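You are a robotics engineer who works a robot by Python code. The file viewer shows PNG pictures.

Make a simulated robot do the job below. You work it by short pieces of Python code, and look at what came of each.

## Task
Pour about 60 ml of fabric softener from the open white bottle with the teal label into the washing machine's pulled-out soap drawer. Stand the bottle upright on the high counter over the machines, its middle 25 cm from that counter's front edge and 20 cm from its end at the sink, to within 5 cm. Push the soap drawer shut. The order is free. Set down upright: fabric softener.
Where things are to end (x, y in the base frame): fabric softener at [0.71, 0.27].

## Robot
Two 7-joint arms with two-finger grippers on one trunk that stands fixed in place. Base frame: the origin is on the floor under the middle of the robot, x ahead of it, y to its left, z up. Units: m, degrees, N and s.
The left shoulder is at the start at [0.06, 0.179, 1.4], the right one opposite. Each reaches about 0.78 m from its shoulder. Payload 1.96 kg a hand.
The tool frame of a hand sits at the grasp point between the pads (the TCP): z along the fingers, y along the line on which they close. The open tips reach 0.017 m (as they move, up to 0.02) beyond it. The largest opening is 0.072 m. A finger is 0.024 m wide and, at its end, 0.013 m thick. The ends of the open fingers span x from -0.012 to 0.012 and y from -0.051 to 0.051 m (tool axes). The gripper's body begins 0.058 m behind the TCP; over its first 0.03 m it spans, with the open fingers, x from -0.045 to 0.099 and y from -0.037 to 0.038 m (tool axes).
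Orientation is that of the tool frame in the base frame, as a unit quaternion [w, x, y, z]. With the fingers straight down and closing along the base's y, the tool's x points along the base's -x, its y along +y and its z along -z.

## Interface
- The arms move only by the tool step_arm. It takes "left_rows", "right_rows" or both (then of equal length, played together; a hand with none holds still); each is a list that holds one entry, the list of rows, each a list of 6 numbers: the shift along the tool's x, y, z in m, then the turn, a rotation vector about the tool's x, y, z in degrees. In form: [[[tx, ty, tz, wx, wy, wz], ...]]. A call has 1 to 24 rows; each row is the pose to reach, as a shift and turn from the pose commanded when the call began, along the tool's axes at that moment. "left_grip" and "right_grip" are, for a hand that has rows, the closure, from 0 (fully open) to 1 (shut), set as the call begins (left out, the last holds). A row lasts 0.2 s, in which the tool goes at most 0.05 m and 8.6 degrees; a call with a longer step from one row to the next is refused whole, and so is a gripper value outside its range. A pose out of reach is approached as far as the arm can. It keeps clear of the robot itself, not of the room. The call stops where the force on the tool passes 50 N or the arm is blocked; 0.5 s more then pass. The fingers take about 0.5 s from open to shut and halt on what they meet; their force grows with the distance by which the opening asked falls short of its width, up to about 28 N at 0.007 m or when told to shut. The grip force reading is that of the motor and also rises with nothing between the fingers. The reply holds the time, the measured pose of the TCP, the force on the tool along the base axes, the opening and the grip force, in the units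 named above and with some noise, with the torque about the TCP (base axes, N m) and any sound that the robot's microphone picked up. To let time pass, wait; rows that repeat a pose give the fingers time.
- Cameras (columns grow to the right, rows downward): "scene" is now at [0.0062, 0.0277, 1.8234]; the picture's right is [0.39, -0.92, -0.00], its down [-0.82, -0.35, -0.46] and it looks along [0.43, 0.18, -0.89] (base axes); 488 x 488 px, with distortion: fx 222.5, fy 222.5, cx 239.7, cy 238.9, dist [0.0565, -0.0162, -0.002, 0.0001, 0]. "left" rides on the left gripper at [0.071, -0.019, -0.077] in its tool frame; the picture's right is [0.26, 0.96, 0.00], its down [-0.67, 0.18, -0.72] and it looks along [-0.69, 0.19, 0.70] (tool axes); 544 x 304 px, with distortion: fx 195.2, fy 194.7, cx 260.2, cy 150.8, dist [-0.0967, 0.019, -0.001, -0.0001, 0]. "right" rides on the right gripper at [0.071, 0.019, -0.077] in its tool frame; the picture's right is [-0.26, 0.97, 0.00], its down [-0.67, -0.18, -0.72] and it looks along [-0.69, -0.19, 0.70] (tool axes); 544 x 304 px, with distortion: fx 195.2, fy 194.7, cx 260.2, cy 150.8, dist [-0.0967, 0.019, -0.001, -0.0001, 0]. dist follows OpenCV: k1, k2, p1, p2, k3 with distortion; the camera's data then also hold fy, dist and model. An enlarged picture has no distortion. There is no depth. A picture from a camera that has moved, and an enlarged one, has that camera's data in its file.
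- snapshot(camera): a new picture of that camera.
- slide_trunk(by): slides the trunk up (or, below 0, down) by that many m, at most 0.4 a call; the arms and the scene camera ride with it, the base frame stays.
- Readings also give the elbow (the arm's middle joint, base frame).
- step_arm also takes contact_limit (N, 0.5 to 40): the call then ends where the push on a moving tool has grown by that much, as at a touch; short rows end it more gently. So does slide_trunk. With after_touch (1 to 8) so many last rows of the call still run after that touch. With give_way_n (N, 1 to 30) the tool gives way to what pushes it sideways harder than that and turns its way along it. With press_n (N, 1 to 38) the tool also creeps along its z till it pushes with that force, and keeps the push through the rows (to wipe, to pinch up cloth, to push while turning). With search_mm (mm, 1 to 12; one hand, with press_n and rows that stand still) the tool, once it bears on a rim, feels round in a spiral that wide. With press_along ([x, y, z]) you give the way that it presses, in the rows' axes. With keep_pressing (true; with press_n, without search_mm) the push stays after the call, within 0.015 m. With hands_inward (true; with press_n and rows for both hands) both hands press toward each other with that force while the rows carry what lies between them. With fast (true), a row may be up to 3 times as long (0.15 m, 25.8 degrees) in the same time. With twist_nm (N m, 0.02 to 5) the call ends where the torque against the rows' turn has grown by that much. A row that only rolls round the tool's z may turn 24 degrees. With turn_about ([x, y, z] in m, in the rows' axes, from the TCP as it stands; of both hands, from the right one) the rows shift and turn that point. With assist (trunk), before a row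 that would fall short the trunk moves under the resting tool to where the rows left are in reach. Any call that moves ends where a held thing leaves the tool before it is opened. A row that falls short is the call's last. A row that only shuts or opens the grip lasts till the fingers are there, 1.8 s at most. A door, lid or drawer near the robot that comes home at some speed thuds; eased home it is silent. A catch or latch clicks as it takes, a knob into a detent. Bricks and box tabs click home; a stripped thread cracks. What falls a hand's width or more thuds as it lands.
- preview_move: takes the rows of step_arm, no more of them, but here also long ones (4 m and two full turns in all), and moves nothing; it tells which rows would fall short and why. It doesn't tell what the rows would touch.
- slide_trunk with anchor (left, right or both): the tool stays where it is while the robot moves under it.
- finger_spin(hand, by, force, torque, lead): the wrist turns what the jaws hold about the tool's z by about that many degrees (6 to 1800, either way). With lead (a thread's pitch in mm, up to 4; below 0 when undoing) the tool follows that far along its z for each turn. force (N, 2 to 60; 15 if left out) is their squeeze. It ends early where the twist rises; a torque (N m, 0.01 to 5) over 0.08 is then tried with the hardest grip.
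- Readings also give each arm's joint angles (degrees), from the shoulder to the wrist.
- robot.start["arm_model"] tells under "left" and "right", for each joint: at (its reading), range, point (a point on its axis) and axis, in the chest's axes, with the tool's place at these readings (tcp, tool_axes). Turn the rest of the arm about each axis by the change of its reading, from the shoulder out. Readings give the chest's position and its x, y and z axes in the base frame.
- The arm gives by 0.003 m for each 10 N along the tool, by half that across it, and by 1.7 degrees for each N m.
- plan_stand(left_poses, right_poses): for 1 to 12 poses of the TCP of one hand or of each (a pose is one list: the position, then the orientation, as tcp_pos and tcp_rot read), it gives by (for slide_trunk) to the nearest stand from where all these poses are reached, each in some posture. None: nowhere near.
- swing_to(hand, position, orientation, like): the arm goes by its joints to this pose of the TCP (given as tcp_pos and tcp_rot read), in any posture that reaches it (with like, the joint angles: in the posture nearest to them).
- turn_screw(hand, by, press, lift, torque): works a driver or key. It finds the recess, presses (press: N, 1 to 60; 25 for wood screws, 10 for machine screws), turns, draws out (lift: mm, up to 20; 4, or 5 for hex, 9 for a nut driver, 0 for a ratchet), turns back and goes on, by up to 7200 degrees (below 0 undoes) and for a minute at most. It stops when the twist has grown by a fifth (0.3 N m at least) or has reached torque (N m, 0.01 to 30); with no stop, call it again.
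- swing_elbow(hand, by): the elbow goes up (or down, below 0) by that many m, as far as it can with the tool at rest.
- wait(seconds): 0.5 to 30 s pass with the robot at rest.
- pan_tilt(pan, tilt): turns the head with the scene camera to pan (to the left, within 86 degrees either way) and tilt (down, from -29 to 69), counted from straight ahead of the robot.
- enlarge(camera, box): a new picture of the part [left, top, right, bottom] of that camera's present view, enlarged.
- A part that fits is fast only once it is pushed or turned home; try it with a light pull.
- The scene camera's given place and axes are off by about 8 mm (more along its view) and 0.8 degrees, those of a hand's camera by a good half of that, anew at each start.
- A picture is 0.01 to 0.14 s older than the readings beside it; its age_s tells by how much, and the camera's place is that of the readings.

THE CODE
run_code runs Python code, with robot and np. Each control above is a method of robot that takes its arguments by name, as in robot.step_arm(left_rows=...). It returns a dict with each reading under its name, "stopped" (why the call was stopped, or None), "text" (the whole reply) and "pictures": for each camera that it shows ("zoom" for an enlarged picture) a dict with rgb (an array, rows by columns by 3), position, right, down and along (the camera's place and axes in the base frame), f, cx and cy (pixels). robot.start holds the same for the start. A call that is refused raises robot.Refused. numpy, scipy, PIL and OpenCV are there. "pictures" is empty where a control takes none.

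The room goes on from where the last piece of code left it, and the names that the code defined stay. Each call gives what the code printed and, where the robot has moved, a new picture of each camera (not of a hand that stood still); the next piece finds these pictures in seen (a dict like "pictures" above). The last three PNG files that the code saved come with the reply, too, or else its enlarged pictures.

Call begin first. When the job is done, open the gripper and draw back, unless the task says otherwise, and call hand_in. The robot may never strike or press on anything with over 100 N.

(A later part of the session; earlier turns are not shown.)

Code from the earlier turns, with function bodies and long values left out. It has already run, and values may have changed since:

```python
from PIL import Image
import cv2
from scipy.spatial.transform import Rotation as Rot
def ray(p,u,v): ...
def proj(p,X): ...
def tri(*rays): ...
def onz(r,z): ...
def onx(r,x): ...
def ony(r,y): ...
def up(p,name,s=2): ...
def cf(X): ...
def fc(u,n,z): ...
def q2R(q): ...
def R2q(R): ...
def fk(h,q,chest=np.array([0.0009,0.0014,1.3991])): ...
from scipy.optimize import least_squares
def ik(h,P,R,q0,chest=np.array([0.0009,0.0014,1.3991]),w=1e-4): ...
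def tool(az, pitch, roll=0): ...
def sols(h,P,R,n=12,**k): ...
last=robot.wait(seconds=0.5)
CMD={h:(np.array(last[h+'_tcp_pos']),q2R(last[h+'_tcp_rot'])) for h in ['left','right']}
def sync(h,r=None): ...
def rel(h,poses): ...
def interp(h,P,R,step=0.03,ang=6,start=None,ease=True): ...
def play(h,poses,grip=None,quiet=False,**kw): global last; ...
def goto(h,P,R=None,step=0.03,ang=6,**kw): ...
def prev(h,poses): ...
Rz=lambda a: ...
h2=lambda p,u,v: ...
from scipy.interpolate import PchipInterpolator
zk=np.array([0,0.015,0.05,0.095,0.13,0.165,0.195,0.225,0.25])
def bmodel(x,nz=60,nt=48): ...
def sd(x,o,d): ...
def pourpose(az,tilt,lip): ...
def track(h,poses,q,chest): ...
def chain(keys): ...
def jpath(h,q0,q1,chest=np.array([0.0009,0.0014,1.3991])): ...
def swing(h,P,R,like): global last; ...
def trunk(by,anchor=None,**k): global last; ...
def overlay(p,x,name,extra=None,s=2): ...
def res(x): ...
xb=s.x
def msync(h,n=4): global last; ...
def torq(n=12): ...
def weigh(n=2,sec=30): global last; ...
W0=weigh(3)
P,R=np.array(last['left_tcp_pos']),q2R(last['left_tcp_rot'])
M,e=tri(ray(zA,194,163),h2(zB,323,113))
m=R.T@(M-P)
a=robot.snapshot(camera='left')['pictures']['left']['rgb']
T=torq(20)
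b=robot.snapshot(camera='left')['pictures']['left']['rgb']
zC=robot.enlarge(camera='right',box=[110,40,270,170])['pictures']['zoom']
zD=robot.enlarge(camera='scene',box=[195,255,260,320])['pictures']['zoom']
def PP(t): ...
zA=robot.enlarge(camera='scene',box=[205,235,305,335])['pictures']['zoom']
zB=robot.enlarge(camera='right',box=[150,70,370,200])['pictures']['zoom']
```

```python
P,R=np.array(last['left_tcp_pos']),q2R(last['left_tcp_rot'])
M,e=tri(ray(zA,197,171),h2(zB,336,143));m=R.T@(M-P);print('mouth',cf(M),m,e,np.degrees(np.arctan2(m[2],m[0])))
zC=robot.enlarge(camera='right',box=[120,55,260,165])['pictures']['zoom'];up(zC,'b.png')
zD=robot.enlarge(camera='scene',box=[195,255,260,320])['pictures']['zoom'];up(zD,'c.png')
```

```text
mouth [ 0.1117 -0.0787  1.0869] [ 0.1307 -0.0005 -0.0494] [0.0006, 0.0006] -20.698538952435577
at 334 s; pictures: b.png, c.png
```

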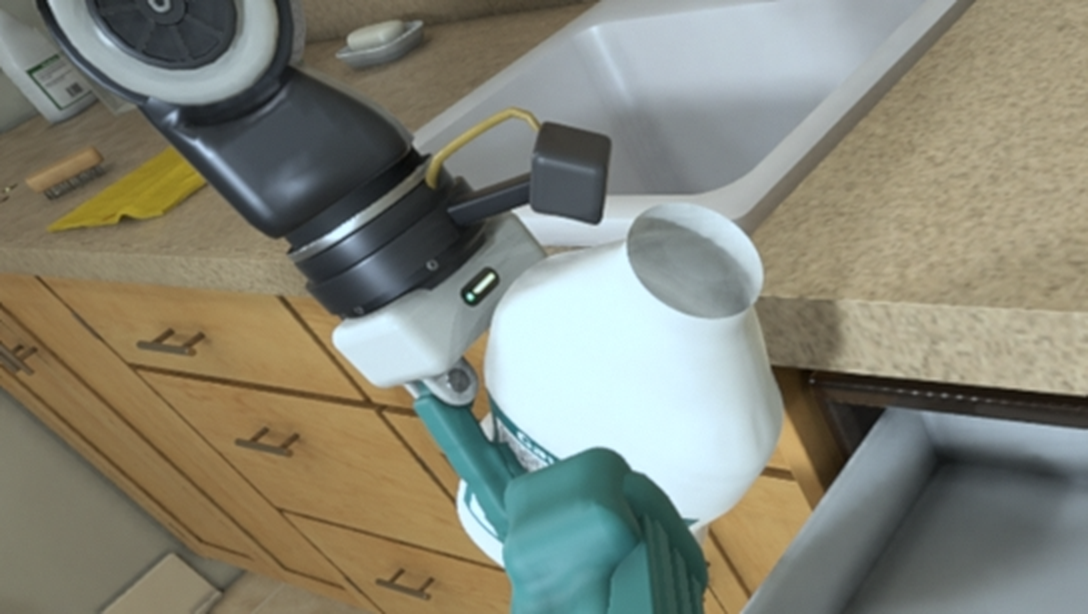

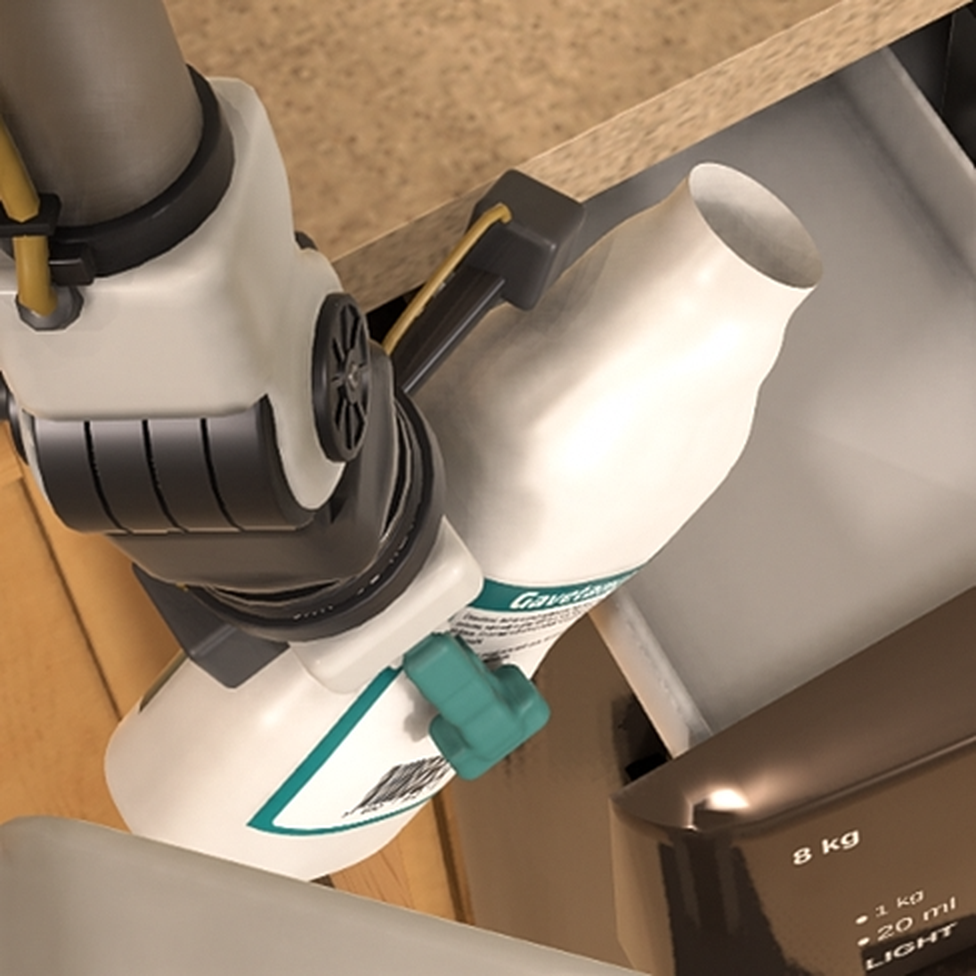

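```python
Mc,e=tri(h2(zD,528,238),h2(zC,571,172));print('cube',R.T@(Mc-P),'bias world',Mc-(P+R@np.array([0.080,-0.0215,-0.086])))
def rollpose(az,roll,lip):
    R=tool(az,0,roll);l=np.array([0.142,0.0215*(1 if roll>=0 else -1),0.003]);return lip-R@l,R
for ch in [1.44,1.35]:
  chest=np.array([0.0009,0.0014,ch])
  for h,az,sg,q0 in [('left',38,1,[69,86,38,128,-47,-61,132]),('left',30,1,[69,86,38,128,-47,-61,132]),('left',-45,-1,[69,86,38,128,-47,-61,132]),('left',-30,-1,[69,86,38,128,-47,-61,132]),('right',38,-1,[73,100,50,98,20,50,38])]:
    keys=[(np.array([0.5,0.2,1.17]) if h=='left' else np.array([0.5,0.05,1.17]),tool(20,0)),rollpose(az,sg*30,fc(0.14,-0.088,1.27)),rollpose(az,sg*65,fc(0.14,-0.088,1.08)),rollpose(az,sg*88,fc(0.14,-0.088,1.015))]
    path,ix=chain(keys);o=track(h,path,np.array(q0,float),chest)
    print(ch,h,az,sg,'maxerr',round(max(a[1] for a in o[1:]),4),'margin',round(min(a[2] for a in o[1:]),1))
    for i in ix: print('    ',o[i][0].round(),o[i][3].round(2),round(o[i][1],3),(path[i][0]-0.188*path[i][1][:,2]).round(2))
```

```text
cube [ 0.0809 -0.022  -0.0817] bias world [ 0.0017 -0.0007 -0.004 ]
1.44 left 38 1 maxerr 0.0 margin 1.3
     [  72.  138.   37.  119.  -63. -114.   66.] [0.13 0.33 1.22] 0.0 [0.22 0.03 1.16]
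     [  87.  144.   22.   98.  -68. -104.   51.] [0.08 0.31 1.2 ] 0.0 [0.19 0.07 1.04]
     [  90.  144.   21.   96.  -70. -103.   30.] [0.07 0.31 1.2 ] 0.0 [0.18 0.07 1.03]
1.44 left 30 1 maxerr 0.0 margin 2.5
     [  66.  127.   37.  122.  -55. -112.   74.] [0.16 0.35 1.26] 0.0 [0.21 0.06 1.16]
     [  79.  136.   24.  100.  -64. -101.   56.] [0.1  0.34 1.23] 0.0 [0.19 0.1  1.04]
     [  82.  137.   23.   98.  -66. -100.   34.] [0.1  0.34 1.22] 0.0 [0.19 0.1  1.03]
1.44 left -45 -1 maxerr 0.1873 margin 0.0
     [ 58. 101.  30. 126. -81. -56. 164.] [0.21 0.39 1.36] 0.0 [0.22 0.15 1.16]
     [ 51. 123.  24. 101. -90. -62. 172.] [0.2  0.33 1.27] 0.106 [0.19 0.11 1.04]
     [ 50. 125.  24.  99. -90. -63. 172.] [0.2  0.33 1.26] 0.187 [0.19 0.11 1.03]
1.44 left -30 -1 maxerr 0.1433 margin 0.0
     [ 53. 110.  34. 125. -65. -69. 149.] [0.22 0.36 1.32] 0.0 [0.21 0.09 1.16]
     [ 65. 140.  29.  97. -90. -57. 172.] [0.14 0.31 1.22] 0.06 [0.19 0.05 1.04]
     [ 64. 141.  29.  94. -90. -58. 172.] [0.14 0.3  1.21] 0.143 [0.19 0.05 1.03]
1.44 right 38 -1 maxerr 0.0079 margin 0.0
     [ 79. 137.  54. 109. -87. -15.  91.] [ 0.12 -0.34  1.23] 0.0 [ 0.33 -0.11  1.16]
     [  57.  133.   53.   77. -115.  -37.  100.] [ 0.18 -0.32  1.24] 0.0 [ 0.36 -0.15  1.04]
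     [  56.  134.   54.   74. -117.  -38.   79.] [ 0.18 -0.31  1.24] 0.0 [ 0.36 -0.15  1.03]
1.35 left 38 1 maxerr 0.0001 margin 0.0
     [  75.  138.   43.  135.  -67. -113.   49.] [0.12 0.33 1.13] 0.0 [0.22 0.03 1.16]
     [  96.  137.   21.  120.  -73. -103.   36.] [0.05 0.34 1.13] 0.0 [0.19 0.07 1.04]
     [ 101.  138.   18.  118.  -75. -101.   14.] [0.04 0.33 1.13] 0.0 [0.18 0.07 1.03]
1.35 left 30 1 maxerr 0.0 margin 0.6
     [  69.  124.   44.  138.  -55. -113.   59.] [0.16 0.37 1.18] 0.0 [0.21 0.06 1.16]
     [  88.  128.   24.  122.  -67. -100.   42.] [0.08 0.37 1.16] 0.0 [0.19 0.1  1.04]
     [ 92. 129.  23. 120. -69. -97.  19.] [0.07 0.37 1.16] 0.0 [0.19 0.1  1.03]
1.35 left -45 -1 maxerr 0.1446 margin 0.0
     [ 68.  93.  41. 143. -70. -47. 155.] [0.18 0.42 1.31] 0.0 [0.22 0.15 1.16]
     [ 70. 118.  27. 122. -90. -45. 172.] [0.15 0.38 1.2 ] 0.064 [0.19 0.11 1.04]
     [ 68. 119.  27. 121. -90. -47. 172.] [0.15 0.38 1.19] 0.145 [0.19 0.11 1.03]
1.35 left -30 -1 maxerr 0.0788 margin 0.0
     [ 57. 101.  43. 141. -53. -67. 139.] [0.22 0.39 1.28] 0.0 [0.21 0.09 1.16]
     [ 68. 131.  31. 118. -77. -55. 172.] [0.14 0.34 1.15] 0.005 [0.19 0.05 1.04]
     [ 94. 141.  21. 116. -90. -38. 172.] [0.06 0.32 1.12] 0.079 [0.19 0.05 1.03]
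1.35 right 38 -1 maxerr 0.0112 margin 0.0
     [ 74. 127.  62. 124. -41. -21.  55.] [ 0.14 -0.37  1.17] 0.0 [ 0.33 -0.11  1.16]
     [100. 155.  56.  99. -53.  13.   7.] [ 0.07 -0.28  1.1 ] 0.011 [ 0.36 -0.15  1.04]
     [ 96. 155.  58.  97. -42.  14. -26.] [ 0.08 -0.28  1.1 ] 0.001 [ 0.36 -0.15  1.03]
at 334 s; pictures: none, as the robot has not moved
```

```python
xm=xb.copy();xm[12]=0.0235;xm[13]=0.0215;xm[21]=0.023;xm[22]=0.0215;xm[:4]=0
fA=PchipInterpolator(zk,xm[5:14]);fB=PchipInterpolator(zk,xm[14:23]);HB=0.24
def bpose(P,R,y):
    # y: offset (tool x,y,z) of the bottle's point 0.1 above its base, rotvec in tool axes
    Rb=R@Rot.from_rotvec(y[3:6]).as_matrix()@np.array([[0,0,1],[0,-1,0],[1,0,0.]])
    return P+R@y[:3]-Rb[:,2]*0.1,Rb
def sdl(O,Rb,o,d):
    o=Rb.T@(o-O);d=Rb.T@d;t0=(np.array([0,0,.12])-o)@d
    Q=o+np.linspace(t0-0.14,t0+0.14,400)[:,None]*d
    Zc=np.clip(Q[:,2],0,.25);e=np.interp(Zc,[0,0.19,0.23],[xm[4],xm[4],2])
    rr=(np.abs(Q[:,0]/fA(Zc))**e+np.abs(Q[:,1]/fB(Zc))**e)**(1/e)
    return np.maximum(np.maximum(np.hypot(Q[:,0],Q[:,1])*(1-1/rr),-Q[:,2]),Q[:,2]-HB).min()
def fitb(P,R,sils,mouths,y0):
    rs=[h2(p,*uv) for p,l in sils for uv in l];ms=[h2(p,*uv) for p,uv in mouths]
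    def f(y):
        O,Rb=bpose(P,R,y);Mo=O+Rb[:,2]*HB
        return np.r_[[sdl(O,Rb,*r_) for r_ in rs],np.ravel([2*np.cross(Mo-o,d) for o,d in ms]),0.01*y[3],0.01*y[5]]
    s=least_squares(f,y0,x_scale=[.01]*3+[.1]*3);y=s.x
    O,Rb=bpose(P,R,y);print('offset',y[:3],'rot',np.degrees(y[3:]),'rms',s.fun.std(),'tilt',np.degrees(np.arccos(Rb[2,2])),'base',O)
    return y
def showb(p,O,Rb,name):
    pts=bmodel(xm,nz=26)[:25:2].reshape(-1,3)@Rb.T+O
    im=cv2.resize(p['rgb'],None,fx=2,fy=2,interpolation=cv2.INTER_CUBIC).copy()
    for a in (proj(p,pts)+.5)*2-.5: cv2.circle(im,(int(round(a[0])),int(round(a[1]))),1,(255,0,0),-1)
    Image.fromarray(im).save(name)
yb=fitb(P,R,[(zD,[(660,210),(610,232),(785,335),(760,390),(748,450),(700,525),(640,572),(540,670),(400,825),(360,862),(106,770),(125,720),(175,665)]),(zC,[(580,250),(520,275),(490,330),(487,390),(765,340),(782,415),(765,470),(720,515),(458,500),(480,548)])],[(zD,(756,225)),(zC,(695,261))],np.array([0,0,0.01,0,0.4,0]))
O,Rb=bpose(P,R,yb);showb(zD,O,Rb,'a.png');showb(zC,O,Rb,'b.png')
```

```text
offset [ 0.0141 -0.0017  0.025 ] rot [ 2.1387 32.6992  0.5269] rms 0.0015315428052797922 tilt 45.45961896375838 base [0.281  0.2151 0.92  ]
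at 334 s; pictures: a.png, b.png
```

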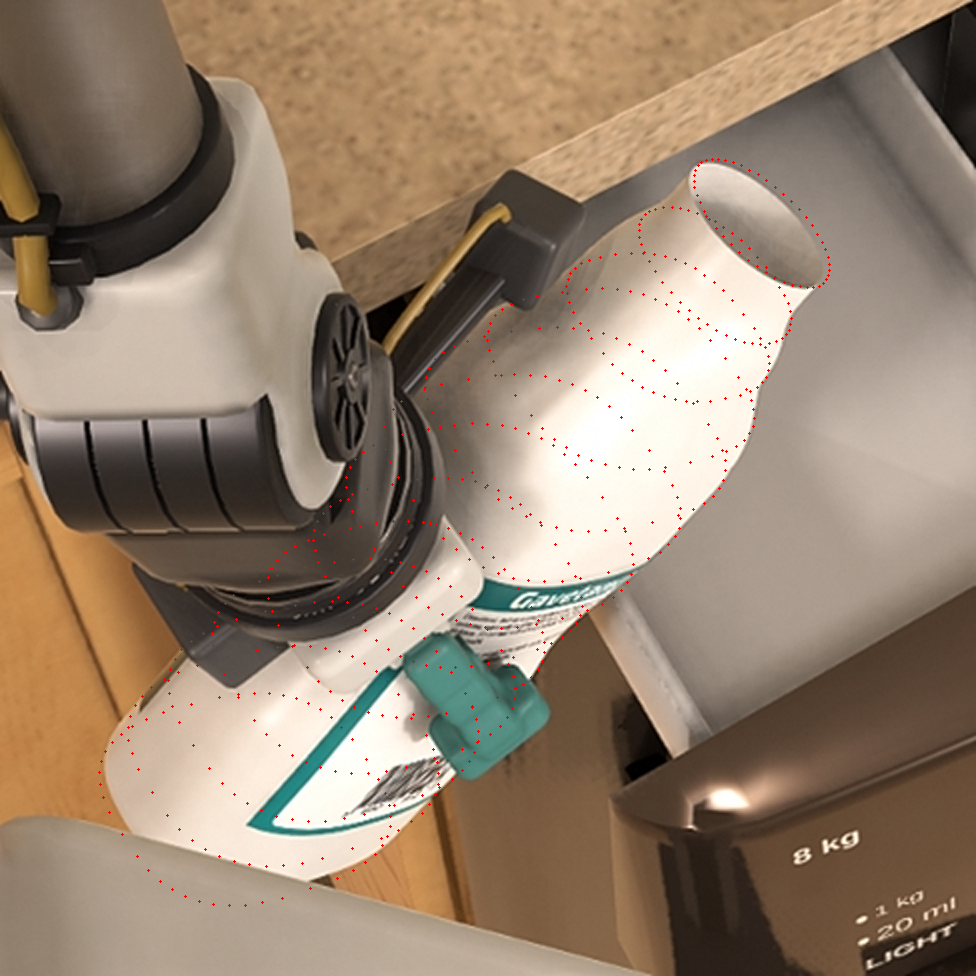

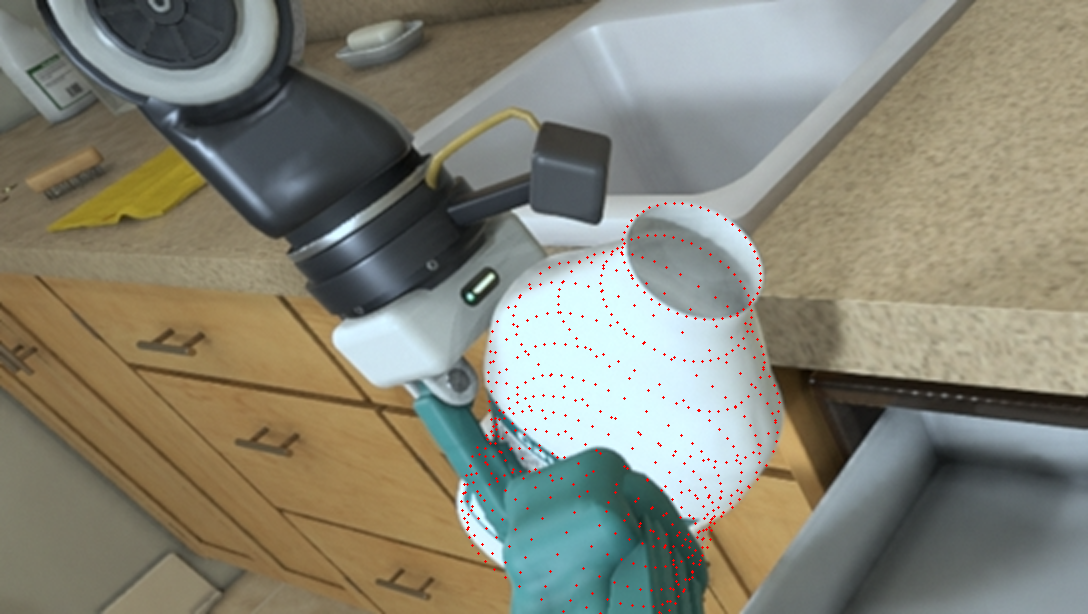

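```python
k0=CMD['left'];k1=(np.array([0.345,0.165,1.17]),tool(-35,33));k2=(np.array([0.58,0.245,1.165]),tool(20,33))
pp=interp('left',*k1,0.02,4)+interp('left',*k2,0.025,5,start=k1)
idx=np.unique(np.linspace(0,len(pp)-1,24).round().astype(int))
t=robot.preview_move(left_rows=[rel('left',[pp[i] for i in idx])])['text'];print(t,len(pp))
if 'short' not in t:
    r=play('left',interp('left',*k1,0.02,4))
    if not r['stopped']: r=play('left',interp('left',*k2,0.025,5))
    print(CMD['left'][1].T@torq(4))
    p=robot.snapshot(camera='scene')['pictures']['scene'];c=proj(p,CMD['left'][0]+[0,0,0.03])[0]
    zD=robot.enlarge(camera='scene',box=[int(c[0]-42),int(c[1]-42),int(c[0]+42),int(c[1]+42)])['pictures']['zoom'];up(zD,'c.png')
```

```text
left hand would fall short: row 12, 13 (row 12: joint 4 at its end (1 is at the shoulder); short by 0.008 m and 2.0 degrees; another posture of the arm reaches the last pose; with assist the robot looks for a place from which the rows are in reach) 34
at 334 s; pictures: scene
```

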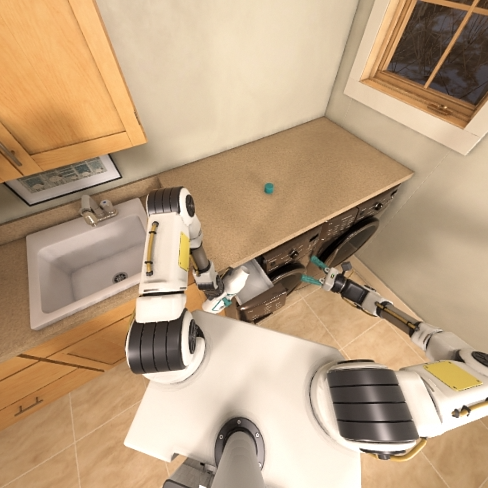

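```python
ka=(np.array([0.335,0.165,1.10]),tool(-40,52));k1=(np.array([0.41,0.12,1.16]),tool(-30,33));k2=(np.array([0.58,0.245,1.16]),tool(20,33))
print(cf(k1[0]))
pp=interp('left',*ka,0.02,4)+interp('left',*k1,0.02,4,start=ka)+interp('left',*k2,0.025,5,start=k1)
idx=np.unique(np.linspace(0,len(pp)-1,24).round().astype(int))
t=robot.preview_move(left_rows=[rel('left',[pp[i] for i in idx])])['text'];print(t,len(pp))
def zscene(X,w=42):
    p=robot.snapshot(camera='scene')['pictures']['scene'];c=proj(p,X)[0]
    return robot.enlarge(camera='scene',box=[int(c[0]-w),int(c[1]-w),int(c[0]+w),int(c[1]+w)])['pictures']['zoom']
if 'short' not in t:
    r=play('left',interp('left',*ka,0.02,4)+interp('left',*k1,0.02,4,start=ka))
    if not r['stopped']: r=play('left',interp('left',*k2,0.025,5))
    print(CMD['left'][1].T@torq(4))
    zD=zscene(CMD['left'][0]+[0.02,0,0.03]);up(zD,'c.png')
```

```text
[ 0.1004 -0.0665  1.16  ]
every row is in reach 34
left t 338.1 pos [0.4112, 0.1215, 1.1588] err [ 0.0012  0.0015 -0.0012] [0.4 0.2 0.3] F [-0.3, 0.5, -6.0] T [0.03, 0.06, -0.01] gap 0.0638 25.3 q [53.3, 63.5, 36.5, 139.3, -30.2, -43.9, 135.0] elbow [0.2298, 0.3698, 1.5258] chest 1.4295
left t 341.4 pos [0.5802, 0.2476, 1.1594] err [ 0.0002  0.0026 -0.0006] [ 0.1  0.  -0. ] F [-0.2, -0.5, -6.7] T [0.0, 0.03, 0.01] gap 0.0638 24.7 q [39.2, 68.4, 40.2, 106.6, 22.4, -53.1, 133.2] elbow [0.2754, 0.3274, 1.5055] chest 1.429
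[ 0.0082 -0.0216 -0.015 ]
at 343 s; pictures: scene, right, left, c.png
```

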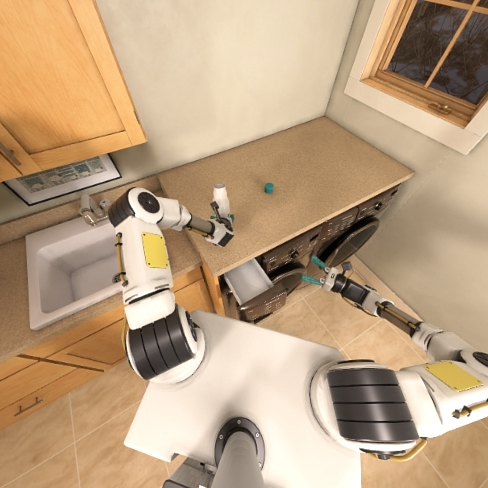

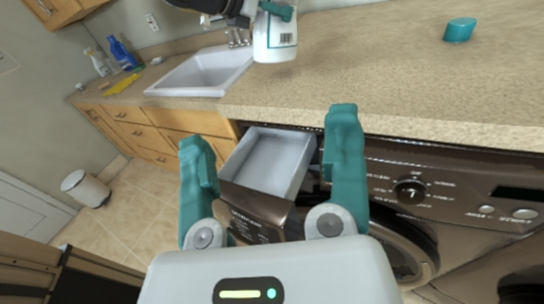

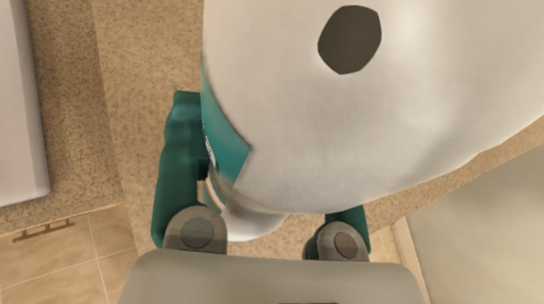

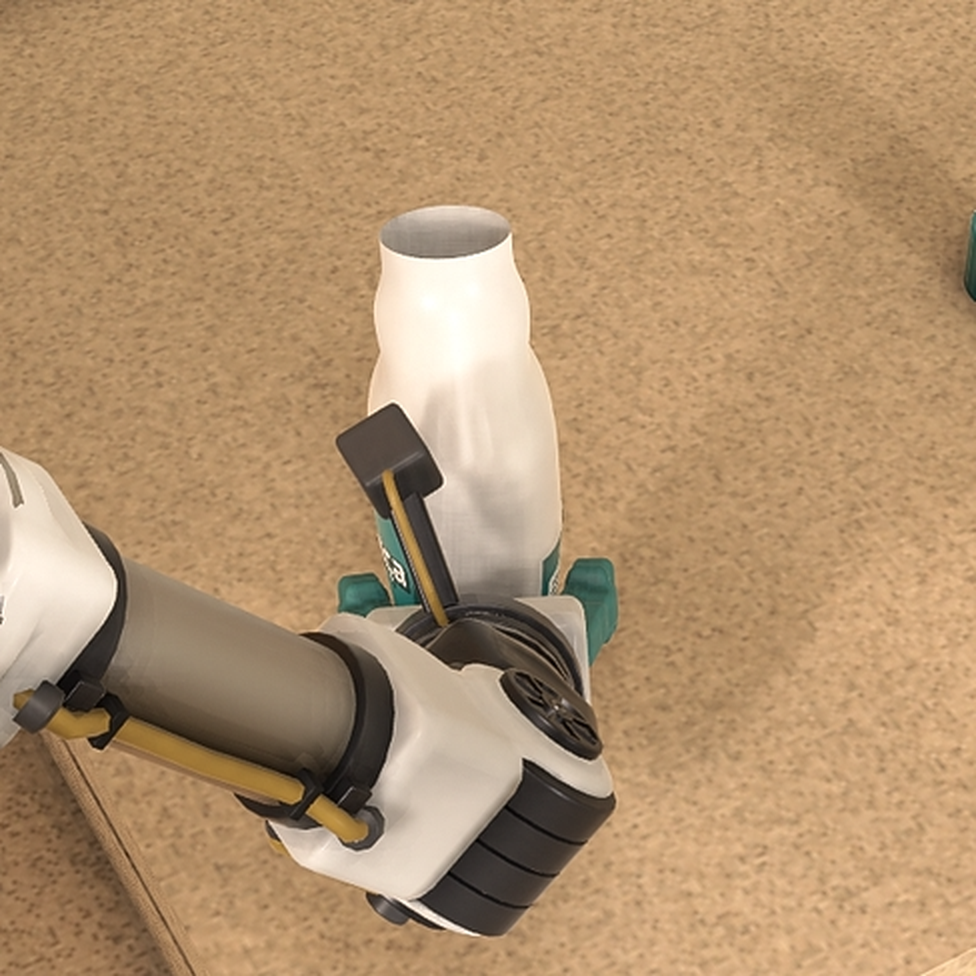

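```python
r=goto('left',CMD['left'][0]-[0,0,0.015],step=0.01)
r=goto('right',[0.50,-0.06,1.19],tool(68,-22),step=0.04,ang=8)
p=robot.snapshot(camera='right')['pictures']['right'];c=proj(p,CMD['left'][0]+[0.02,0,0.02])[0];print(c)
zC=robot.enlarge(camera='right',box=[int(c[0]-100),max(0,int(c[1]-80)),int(c[0]+100),int(c[1]+80)])['pictures']['zoom'];up(zC,'b.png')
zD=zscene(CMD['left'][0]+[0.02,0,0.03]);up(zD,'c.png')
```

```text
left t 344.3 pos [0.5819, 0.2473, 1.144] err [ 0.0019  0.0023 -0.001 ] [ 0.1 -0.1 -0.1] F [0.0, -0.9, -5.5] T [-0.02, 0.06, 0.05] gap 0.0638 25.4 q [38.5, 71.1, 39.3, 104.7, 20.5, -53.7, 133.9] elbow [0.2795, 0.3273, 1.4934] chest 1.429
right t 346.5 pos [0.4982, -0.0591, 1.1913] err [-0.0018  0.0009  0.0013] [0.1 0.2 0.2] F [-0.8, 0.5, -0.3] T [-0.03, 0.02, 0.03] gap 0.072 0.1 q [66.6, 130.3, 71.0, 83.6, 6.1, 54.5, 44.8] elbow [0.1705, -0.3486, 1.245] chest 1.4273
[269.7165  99.9381]
at 347 s; pictures: scene, right, left, b.png, c.png
```

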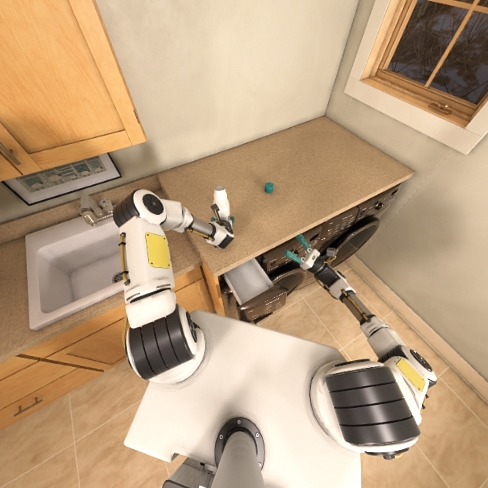

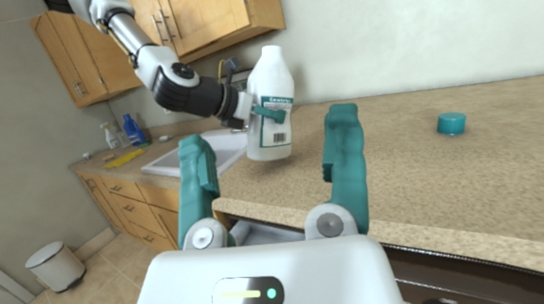

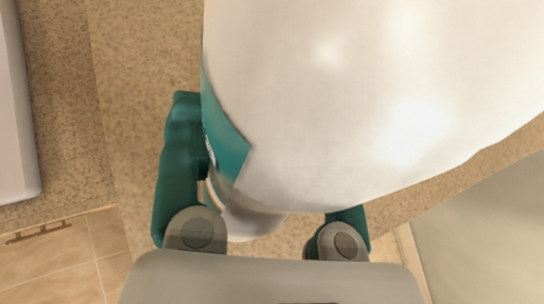

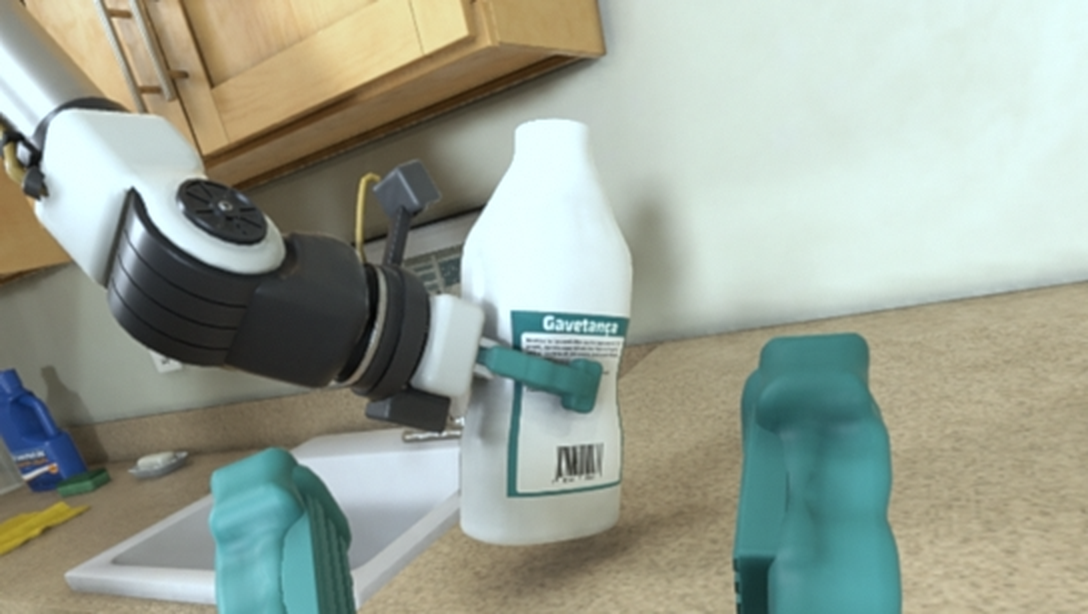

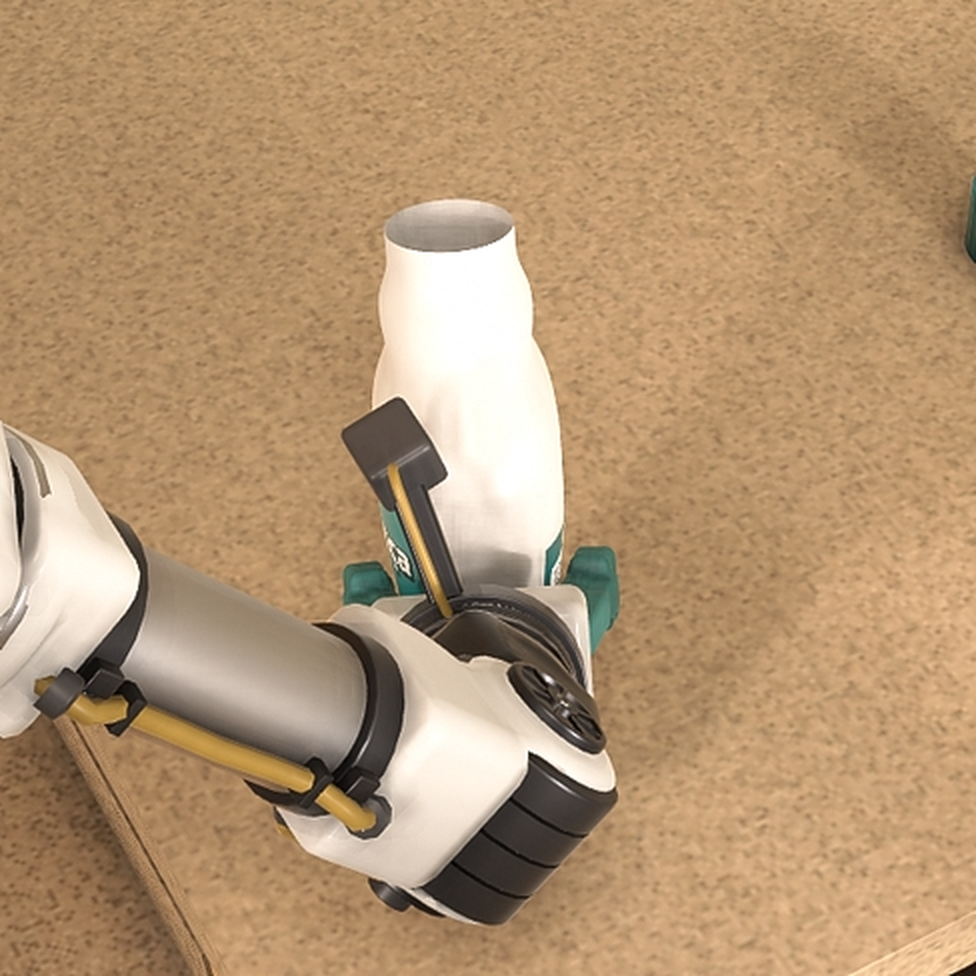

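```python
P,R=np.array(last['left_tcp_pos']),q2R(last['left_tcp_rot'])
yb=fitb(P,R,[(zD,[(386,255),(379,305),(383,345),(372,395),(380,510),(388,570),(517,255),(533,300),(535,335),(556,390),(564,470),(564,540)]),(zC,[(514,150),(495,195),(466,240),(461,280),(461,450),(460,515),(475,538),(520,545),(580,537),(615,522),(622,440),(617,385),(630,320),(632,265),(618,225),(598,180),(588,135),(552,119)])],[(zD,(450,226))],np.array([0,0,0.01,0,0.4,0]))
O,Rb=bpose(P,R,yb);showb(zD,O,Rb,'a.png');showb(zC,O,Rb,'b.png');print(Rb)
print('cube',R.T@(tri(h2(zD,394,452),h2(zC,407,191))[0]-P))
```

```text
offset [-0.0018 -0.003   0.0222] rot [ 1.4432 16.3155  1.0949] rms 0.0023081313541329584 tilt 16.861128204039634 base [0.5693 0.2484 1.0347]
[[ 0.8921 -0.3548  0.2798]
 [ 0.3477  0.9345  0.0765]
 [-0.2886  0.029   0.957 ]]
cube [ 0.0722 -0.0214 -0.0854]
at 347 s; pictures: a.png, b.png
```

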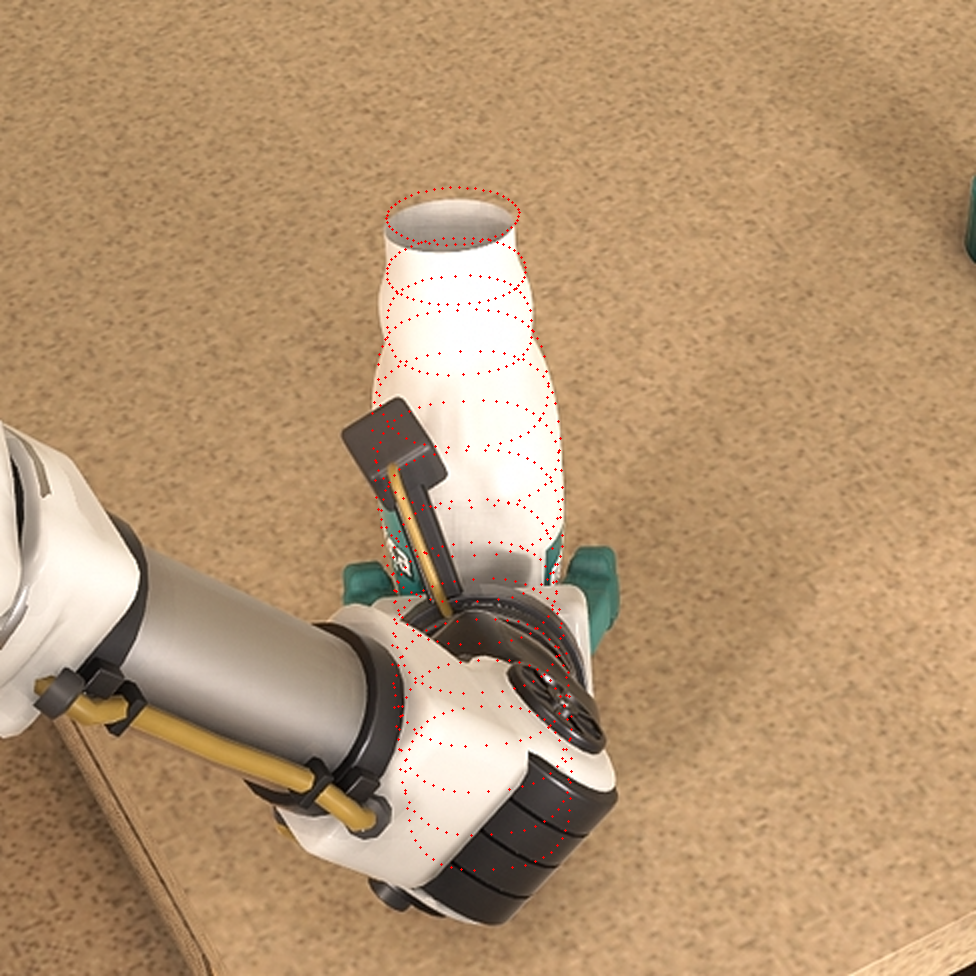

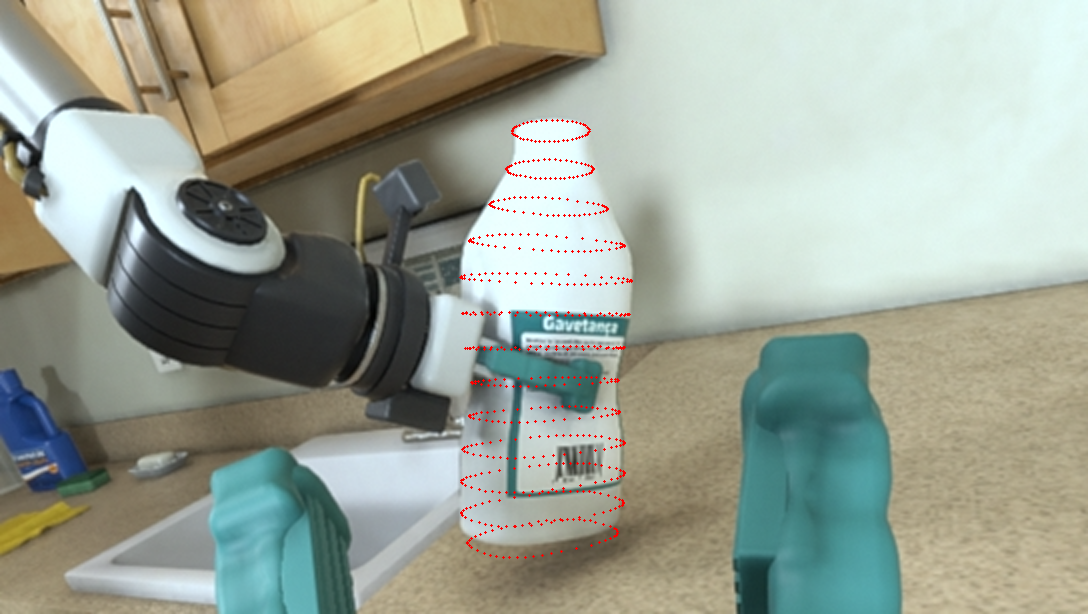

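```python
r=goto('left',CMD['left'][0]+[0,0,-0.004],tool(20,15),step=0.01,ang=3)
print(CMD['left'][1].T@torq(3))
def zright(X,w=100,hh=80):
    p=robot.snapshot(camera='right')['pictures']['right'];c=proj(p,X)[0]
    return robot.enlarge(camera='right',box=[max(0,int(c[0]-w)),max(0,int(c[1]-hh)),min(544,int(c[0]+w)),min(304,int(c[1]+hh))])['pictures']['zoom']
zC=zright(CMD['left'][0]+[0.02,0,0.02]);up(zC,'b.png')
zD=zscene(CMD['left'][0]+[0.02,0,0.03]);up(zD,'c.png')
```

```text
left t 348.9 pos [0.5813, 0.2477, 1.1413] err [0.0013 0.0027 0.0003] [ 0.   0.3 -0.2] F [0.3, -0.7, -5.8] T [-0.03, 0.02, 0.03] gap 0.0633 23.7 q [35.7, 79.0, 34.7, 102.6, 1.8, -72.3, 144.6] elbow [0.2915, 0.3219, 1.4503] chest 1.4273
[-0.0094 -0.0031  0.0037]
at 350 s; pictures: scene, left, b.png, c.png
```

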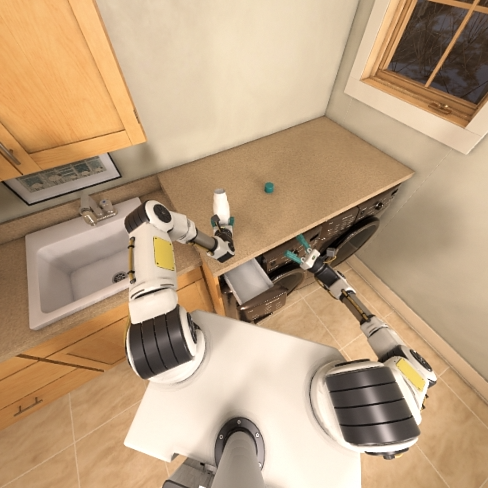

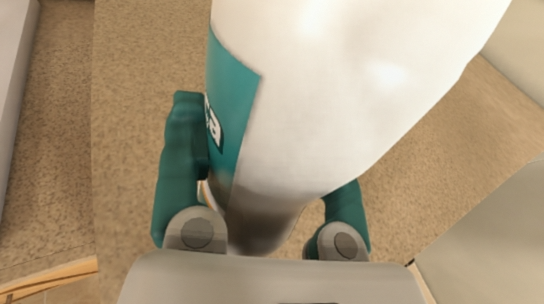

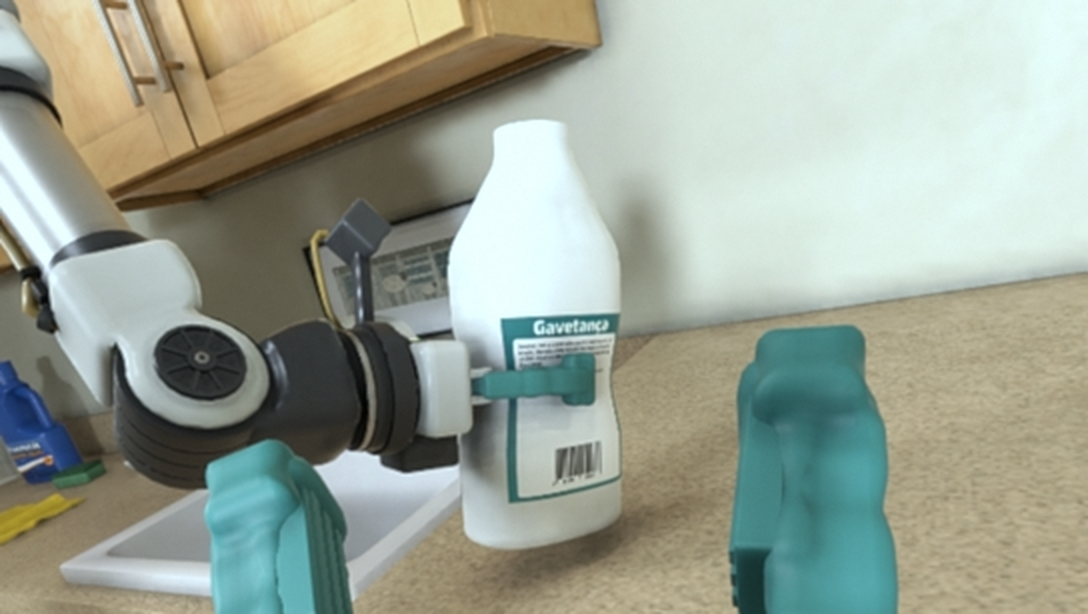

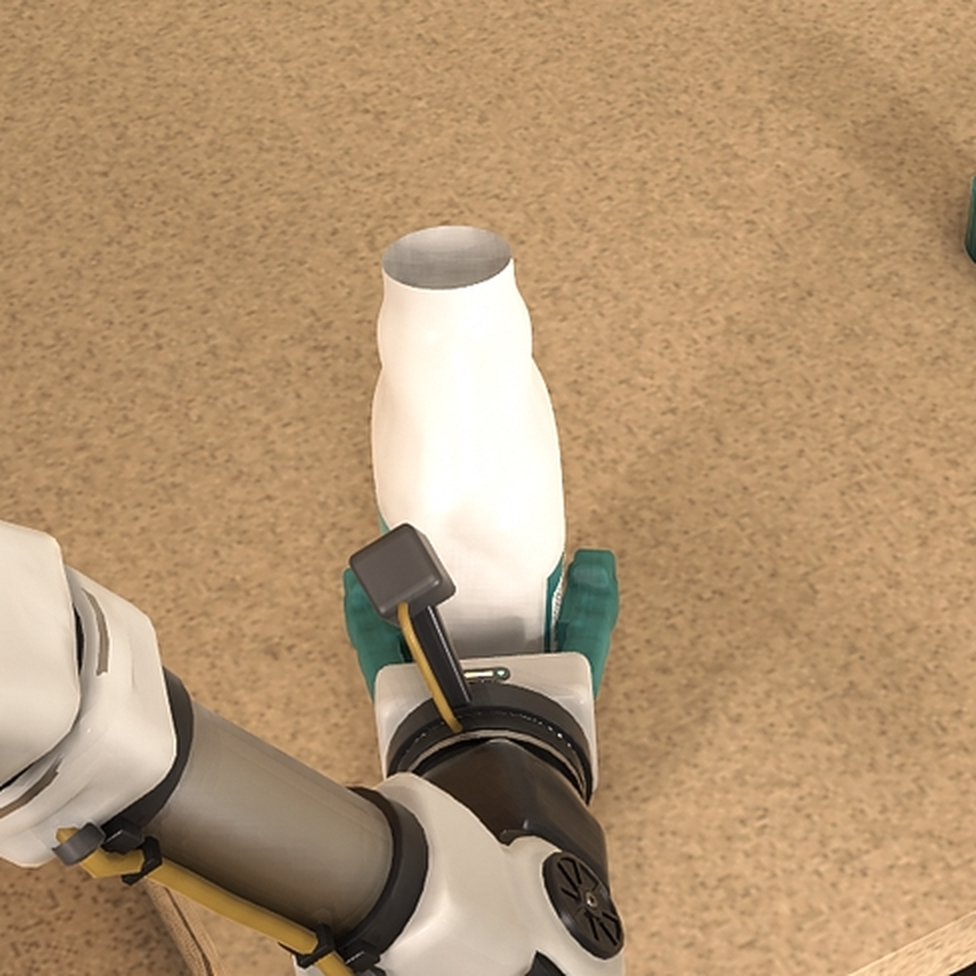

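```python
HB=0.236
P,R=np.array(last['left_tcp_pos']),q2R(last['left_tcp_rot'])
yb=fitb(P,R,[(zD,[(384,280),(377,325),(382,365),(372,420),(378,505),(515,280),(531,320),(533,360),(554,410),(562,480),(565,540)]),(zC,[(494,155),(475,205),(452,248),(449,285),(462,480),(464,525),(480,543),(520,548),(580,537),(618,517),(621,430),(613,380),(619,320),(620,260),(602,215),(578,172),(567,135),(530,120)])],[(zD,(448,258))],np.array([0,0,0.01,0,0.1,0]))
O,Rb=bpose(P,R,yb)
r=goto('left',CMD['left'][0]-[0,0,0.035],step=0.003,contact_limit=2.0)
print(robot.wait(seconds=1)['left_mean force'])
zC=zright(CMD['left'][0]+[0.02,0,0.02]);up(zC,'b.png')
```

```text
offset [-0.0095 -0.0035  0.0198] rot [1.0087 2.7698 1.1082] rms 0.0017977764246845127 tilt 12.542010811402147 base [0.5747 0.2513 1.0293]
STOP/SHORT stopped in row 8 (left hand): the force on the tool changed by as much as was asked; the commanded pose now lies on the row's line, as far along as the tool got [0.0005 0.0021 0.0243] [-0.0347  0.2538  0.0325]
t: 352.6
left_tcp_pos: [0.5805, 0.2471, 1.1303]
left_tcp_rot: [-0.106, 0.783, 0.138, 0.598]
left_contact_force: [0.2, -0.4, -3.7]
left_wrist_torque: [-0.07, 0.0, -0.01]
left_finger_gap: 0.0633
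left_finger_force: 25.1
left_joint angles: [35.1, 81.0, 34.1, 100.8, 1.1, -72.4, 144.9]
left_elbow: [0.2965, 0.3178, 1.4405]
right_tcp_pos: [0.4981, -0.0594, 1.1908]
right_tcp_rot: [-0.466, 0.464, 0.312, 0.686]
right_contact_force: [-0.1, 0.1, -0.8]
right_wrist_torque: [0.0, -0.01, 0.0]
right_finger_gap: 0.072
right_finger_force: 0.0
right_joint angles: [66.6, 130.4, 70.9, 83.5, 6.1, 54.6, 44.7]
right_elbow: [0.1705, -0.3486, 1.245]
left joints allow a turn about the tool's z of: [340.0, -80.0]
trunk travel left (down, up): [-0.972, 0.018]
chest position: [0.003, 0.0006, 1.4273]
chest axes: [[1.0, 0.0, -0.0025], [0.0, 1.0, -0.0002], [0.0025, 0.0002, 1.0]]
head pan, tilt: [15.1, 54.9]
stopped in row 8 (left hand): the force on the tool changed by as much as was asked; the commanded pose now lies on the row's line, as far along as the tool got
[-0.33, -0.36, -4.79]
at 354 s; pictures: scene, left, b.png
```

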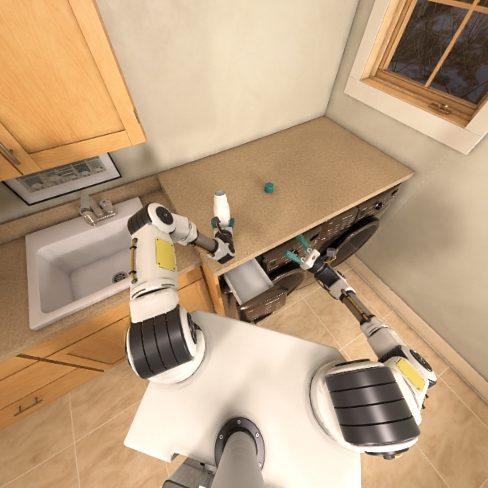

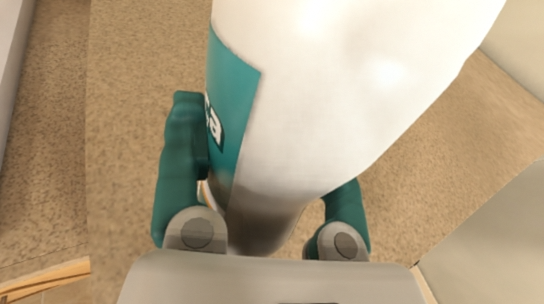

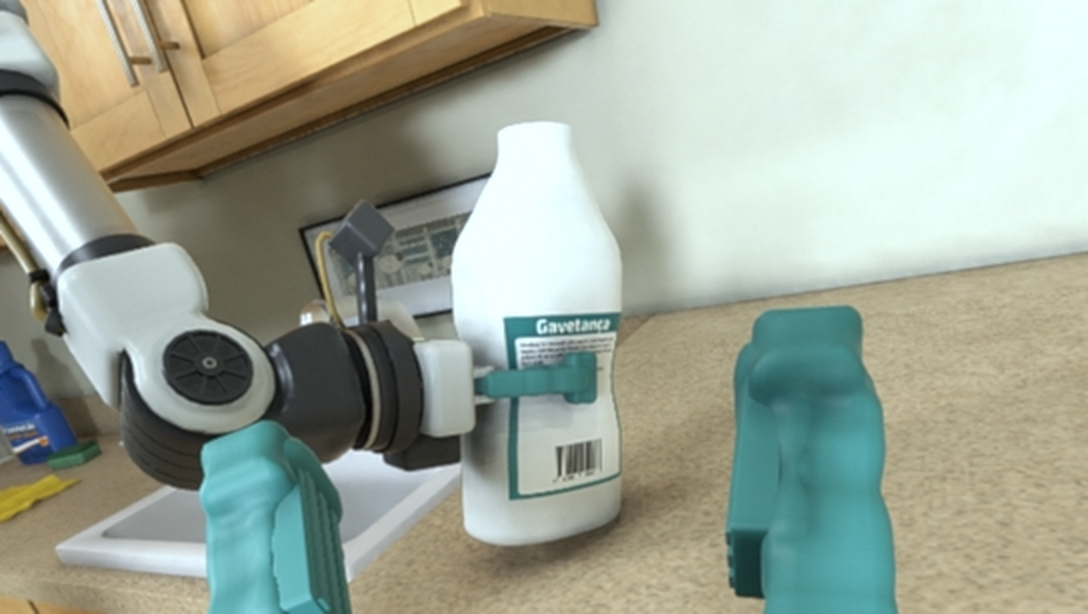

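```python
P,R=CMD['left'];O,Rb=bpose(P,R,yb);cor=O+Rb[:,0]*0.045;print(cor)
ax=R[:,1]
pp=[]
for a in np.linspace(1,12.5,12):
    Q=Rot.from_rotvec(ax*np.radians(a)).as_matrix();pp.append((cor+Q@(P-cor)-[0,0,0.001*a/12.5],Q@R))
print(pp[-1][0],pp[-1][1][:,2])
assert abs(pp[-1][1][2,2])<0.1
r=play('left',pp,contact_limit=7)
print(robot.wait(seconds=1)['left_mean force'])
zC=zright(CMD['left'][0]+[0.02,0,0.02]);up(zC,'b.png')
```

```text
[0.6149 0.2664 1.0086]
[0.5566 0.2384 1.118 ] [ 0.9384  0.3422 -0.048 ]
STOP/SHORT stopped in row 8 (left hand): the force on the tool changed by as much as was asked; the commanded pose now lies on the row's line, as far along as the tool got [0.0117 0.0033 0.0066] [-1.6649  4.8494 -0.2007]
t: 355.8
left_tcp_pos: [0.5683, 0.2417, 1.1246]
left_tcp_rot: [-0.114, 0.743, 0.129, 0.647]
left_contact_force: [0.4, -0.7, -4.1]
left_wrist_torque: [-0.02, -0.06, -0.04]
left_finger_gap: 0.0633
left_finger_force: 24.0
left_joint angles: [33.7, 85.3, 31.7, 99.7, -5.2, -82.0, 147.7]
left_elbow: [0.2945, 0.3134, 1.4195]
right_tcp_pos: [0.4983, -0.0595, 1.1907]
right_tcp_rot: [-0.466, 0.464, 0.312, 0.686]
right_contact_force: [0.7, 0.4, 0.5]
right_wrist_torque: [0.03, -0.03, 0.03]
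right_finger_gap: 0.072
right_finger_force: 0.1
right_joint angles: [66.6, 130.4, 70.9, 83.5, 6.1, 54.6, 44.8]
right_elbow: [0.1705, -0.3486, 1.245]
left joints allow a turn about the tool's z of: [360.0, -70.0]
trunk travel left (down, up): [-0.972, 0.018]
chest position: [0.0032, 0.0005, 1.4272]
chest axes: [[1.0, -0.0001, -0.0027], [0.0001, 1.0, -0.0001], [0.0027, 0.0001, 1.0]]
head pan, tilt: [15.1, 54.9]
stopped in row 8 (left hand): the force on the tool changed by as much as was asked; the commanded pose now lies on the row's line, as far along as the tool got
[-0.27, -0.25, -2.33]
at 357 s; pictures: scene, left, b.png
```

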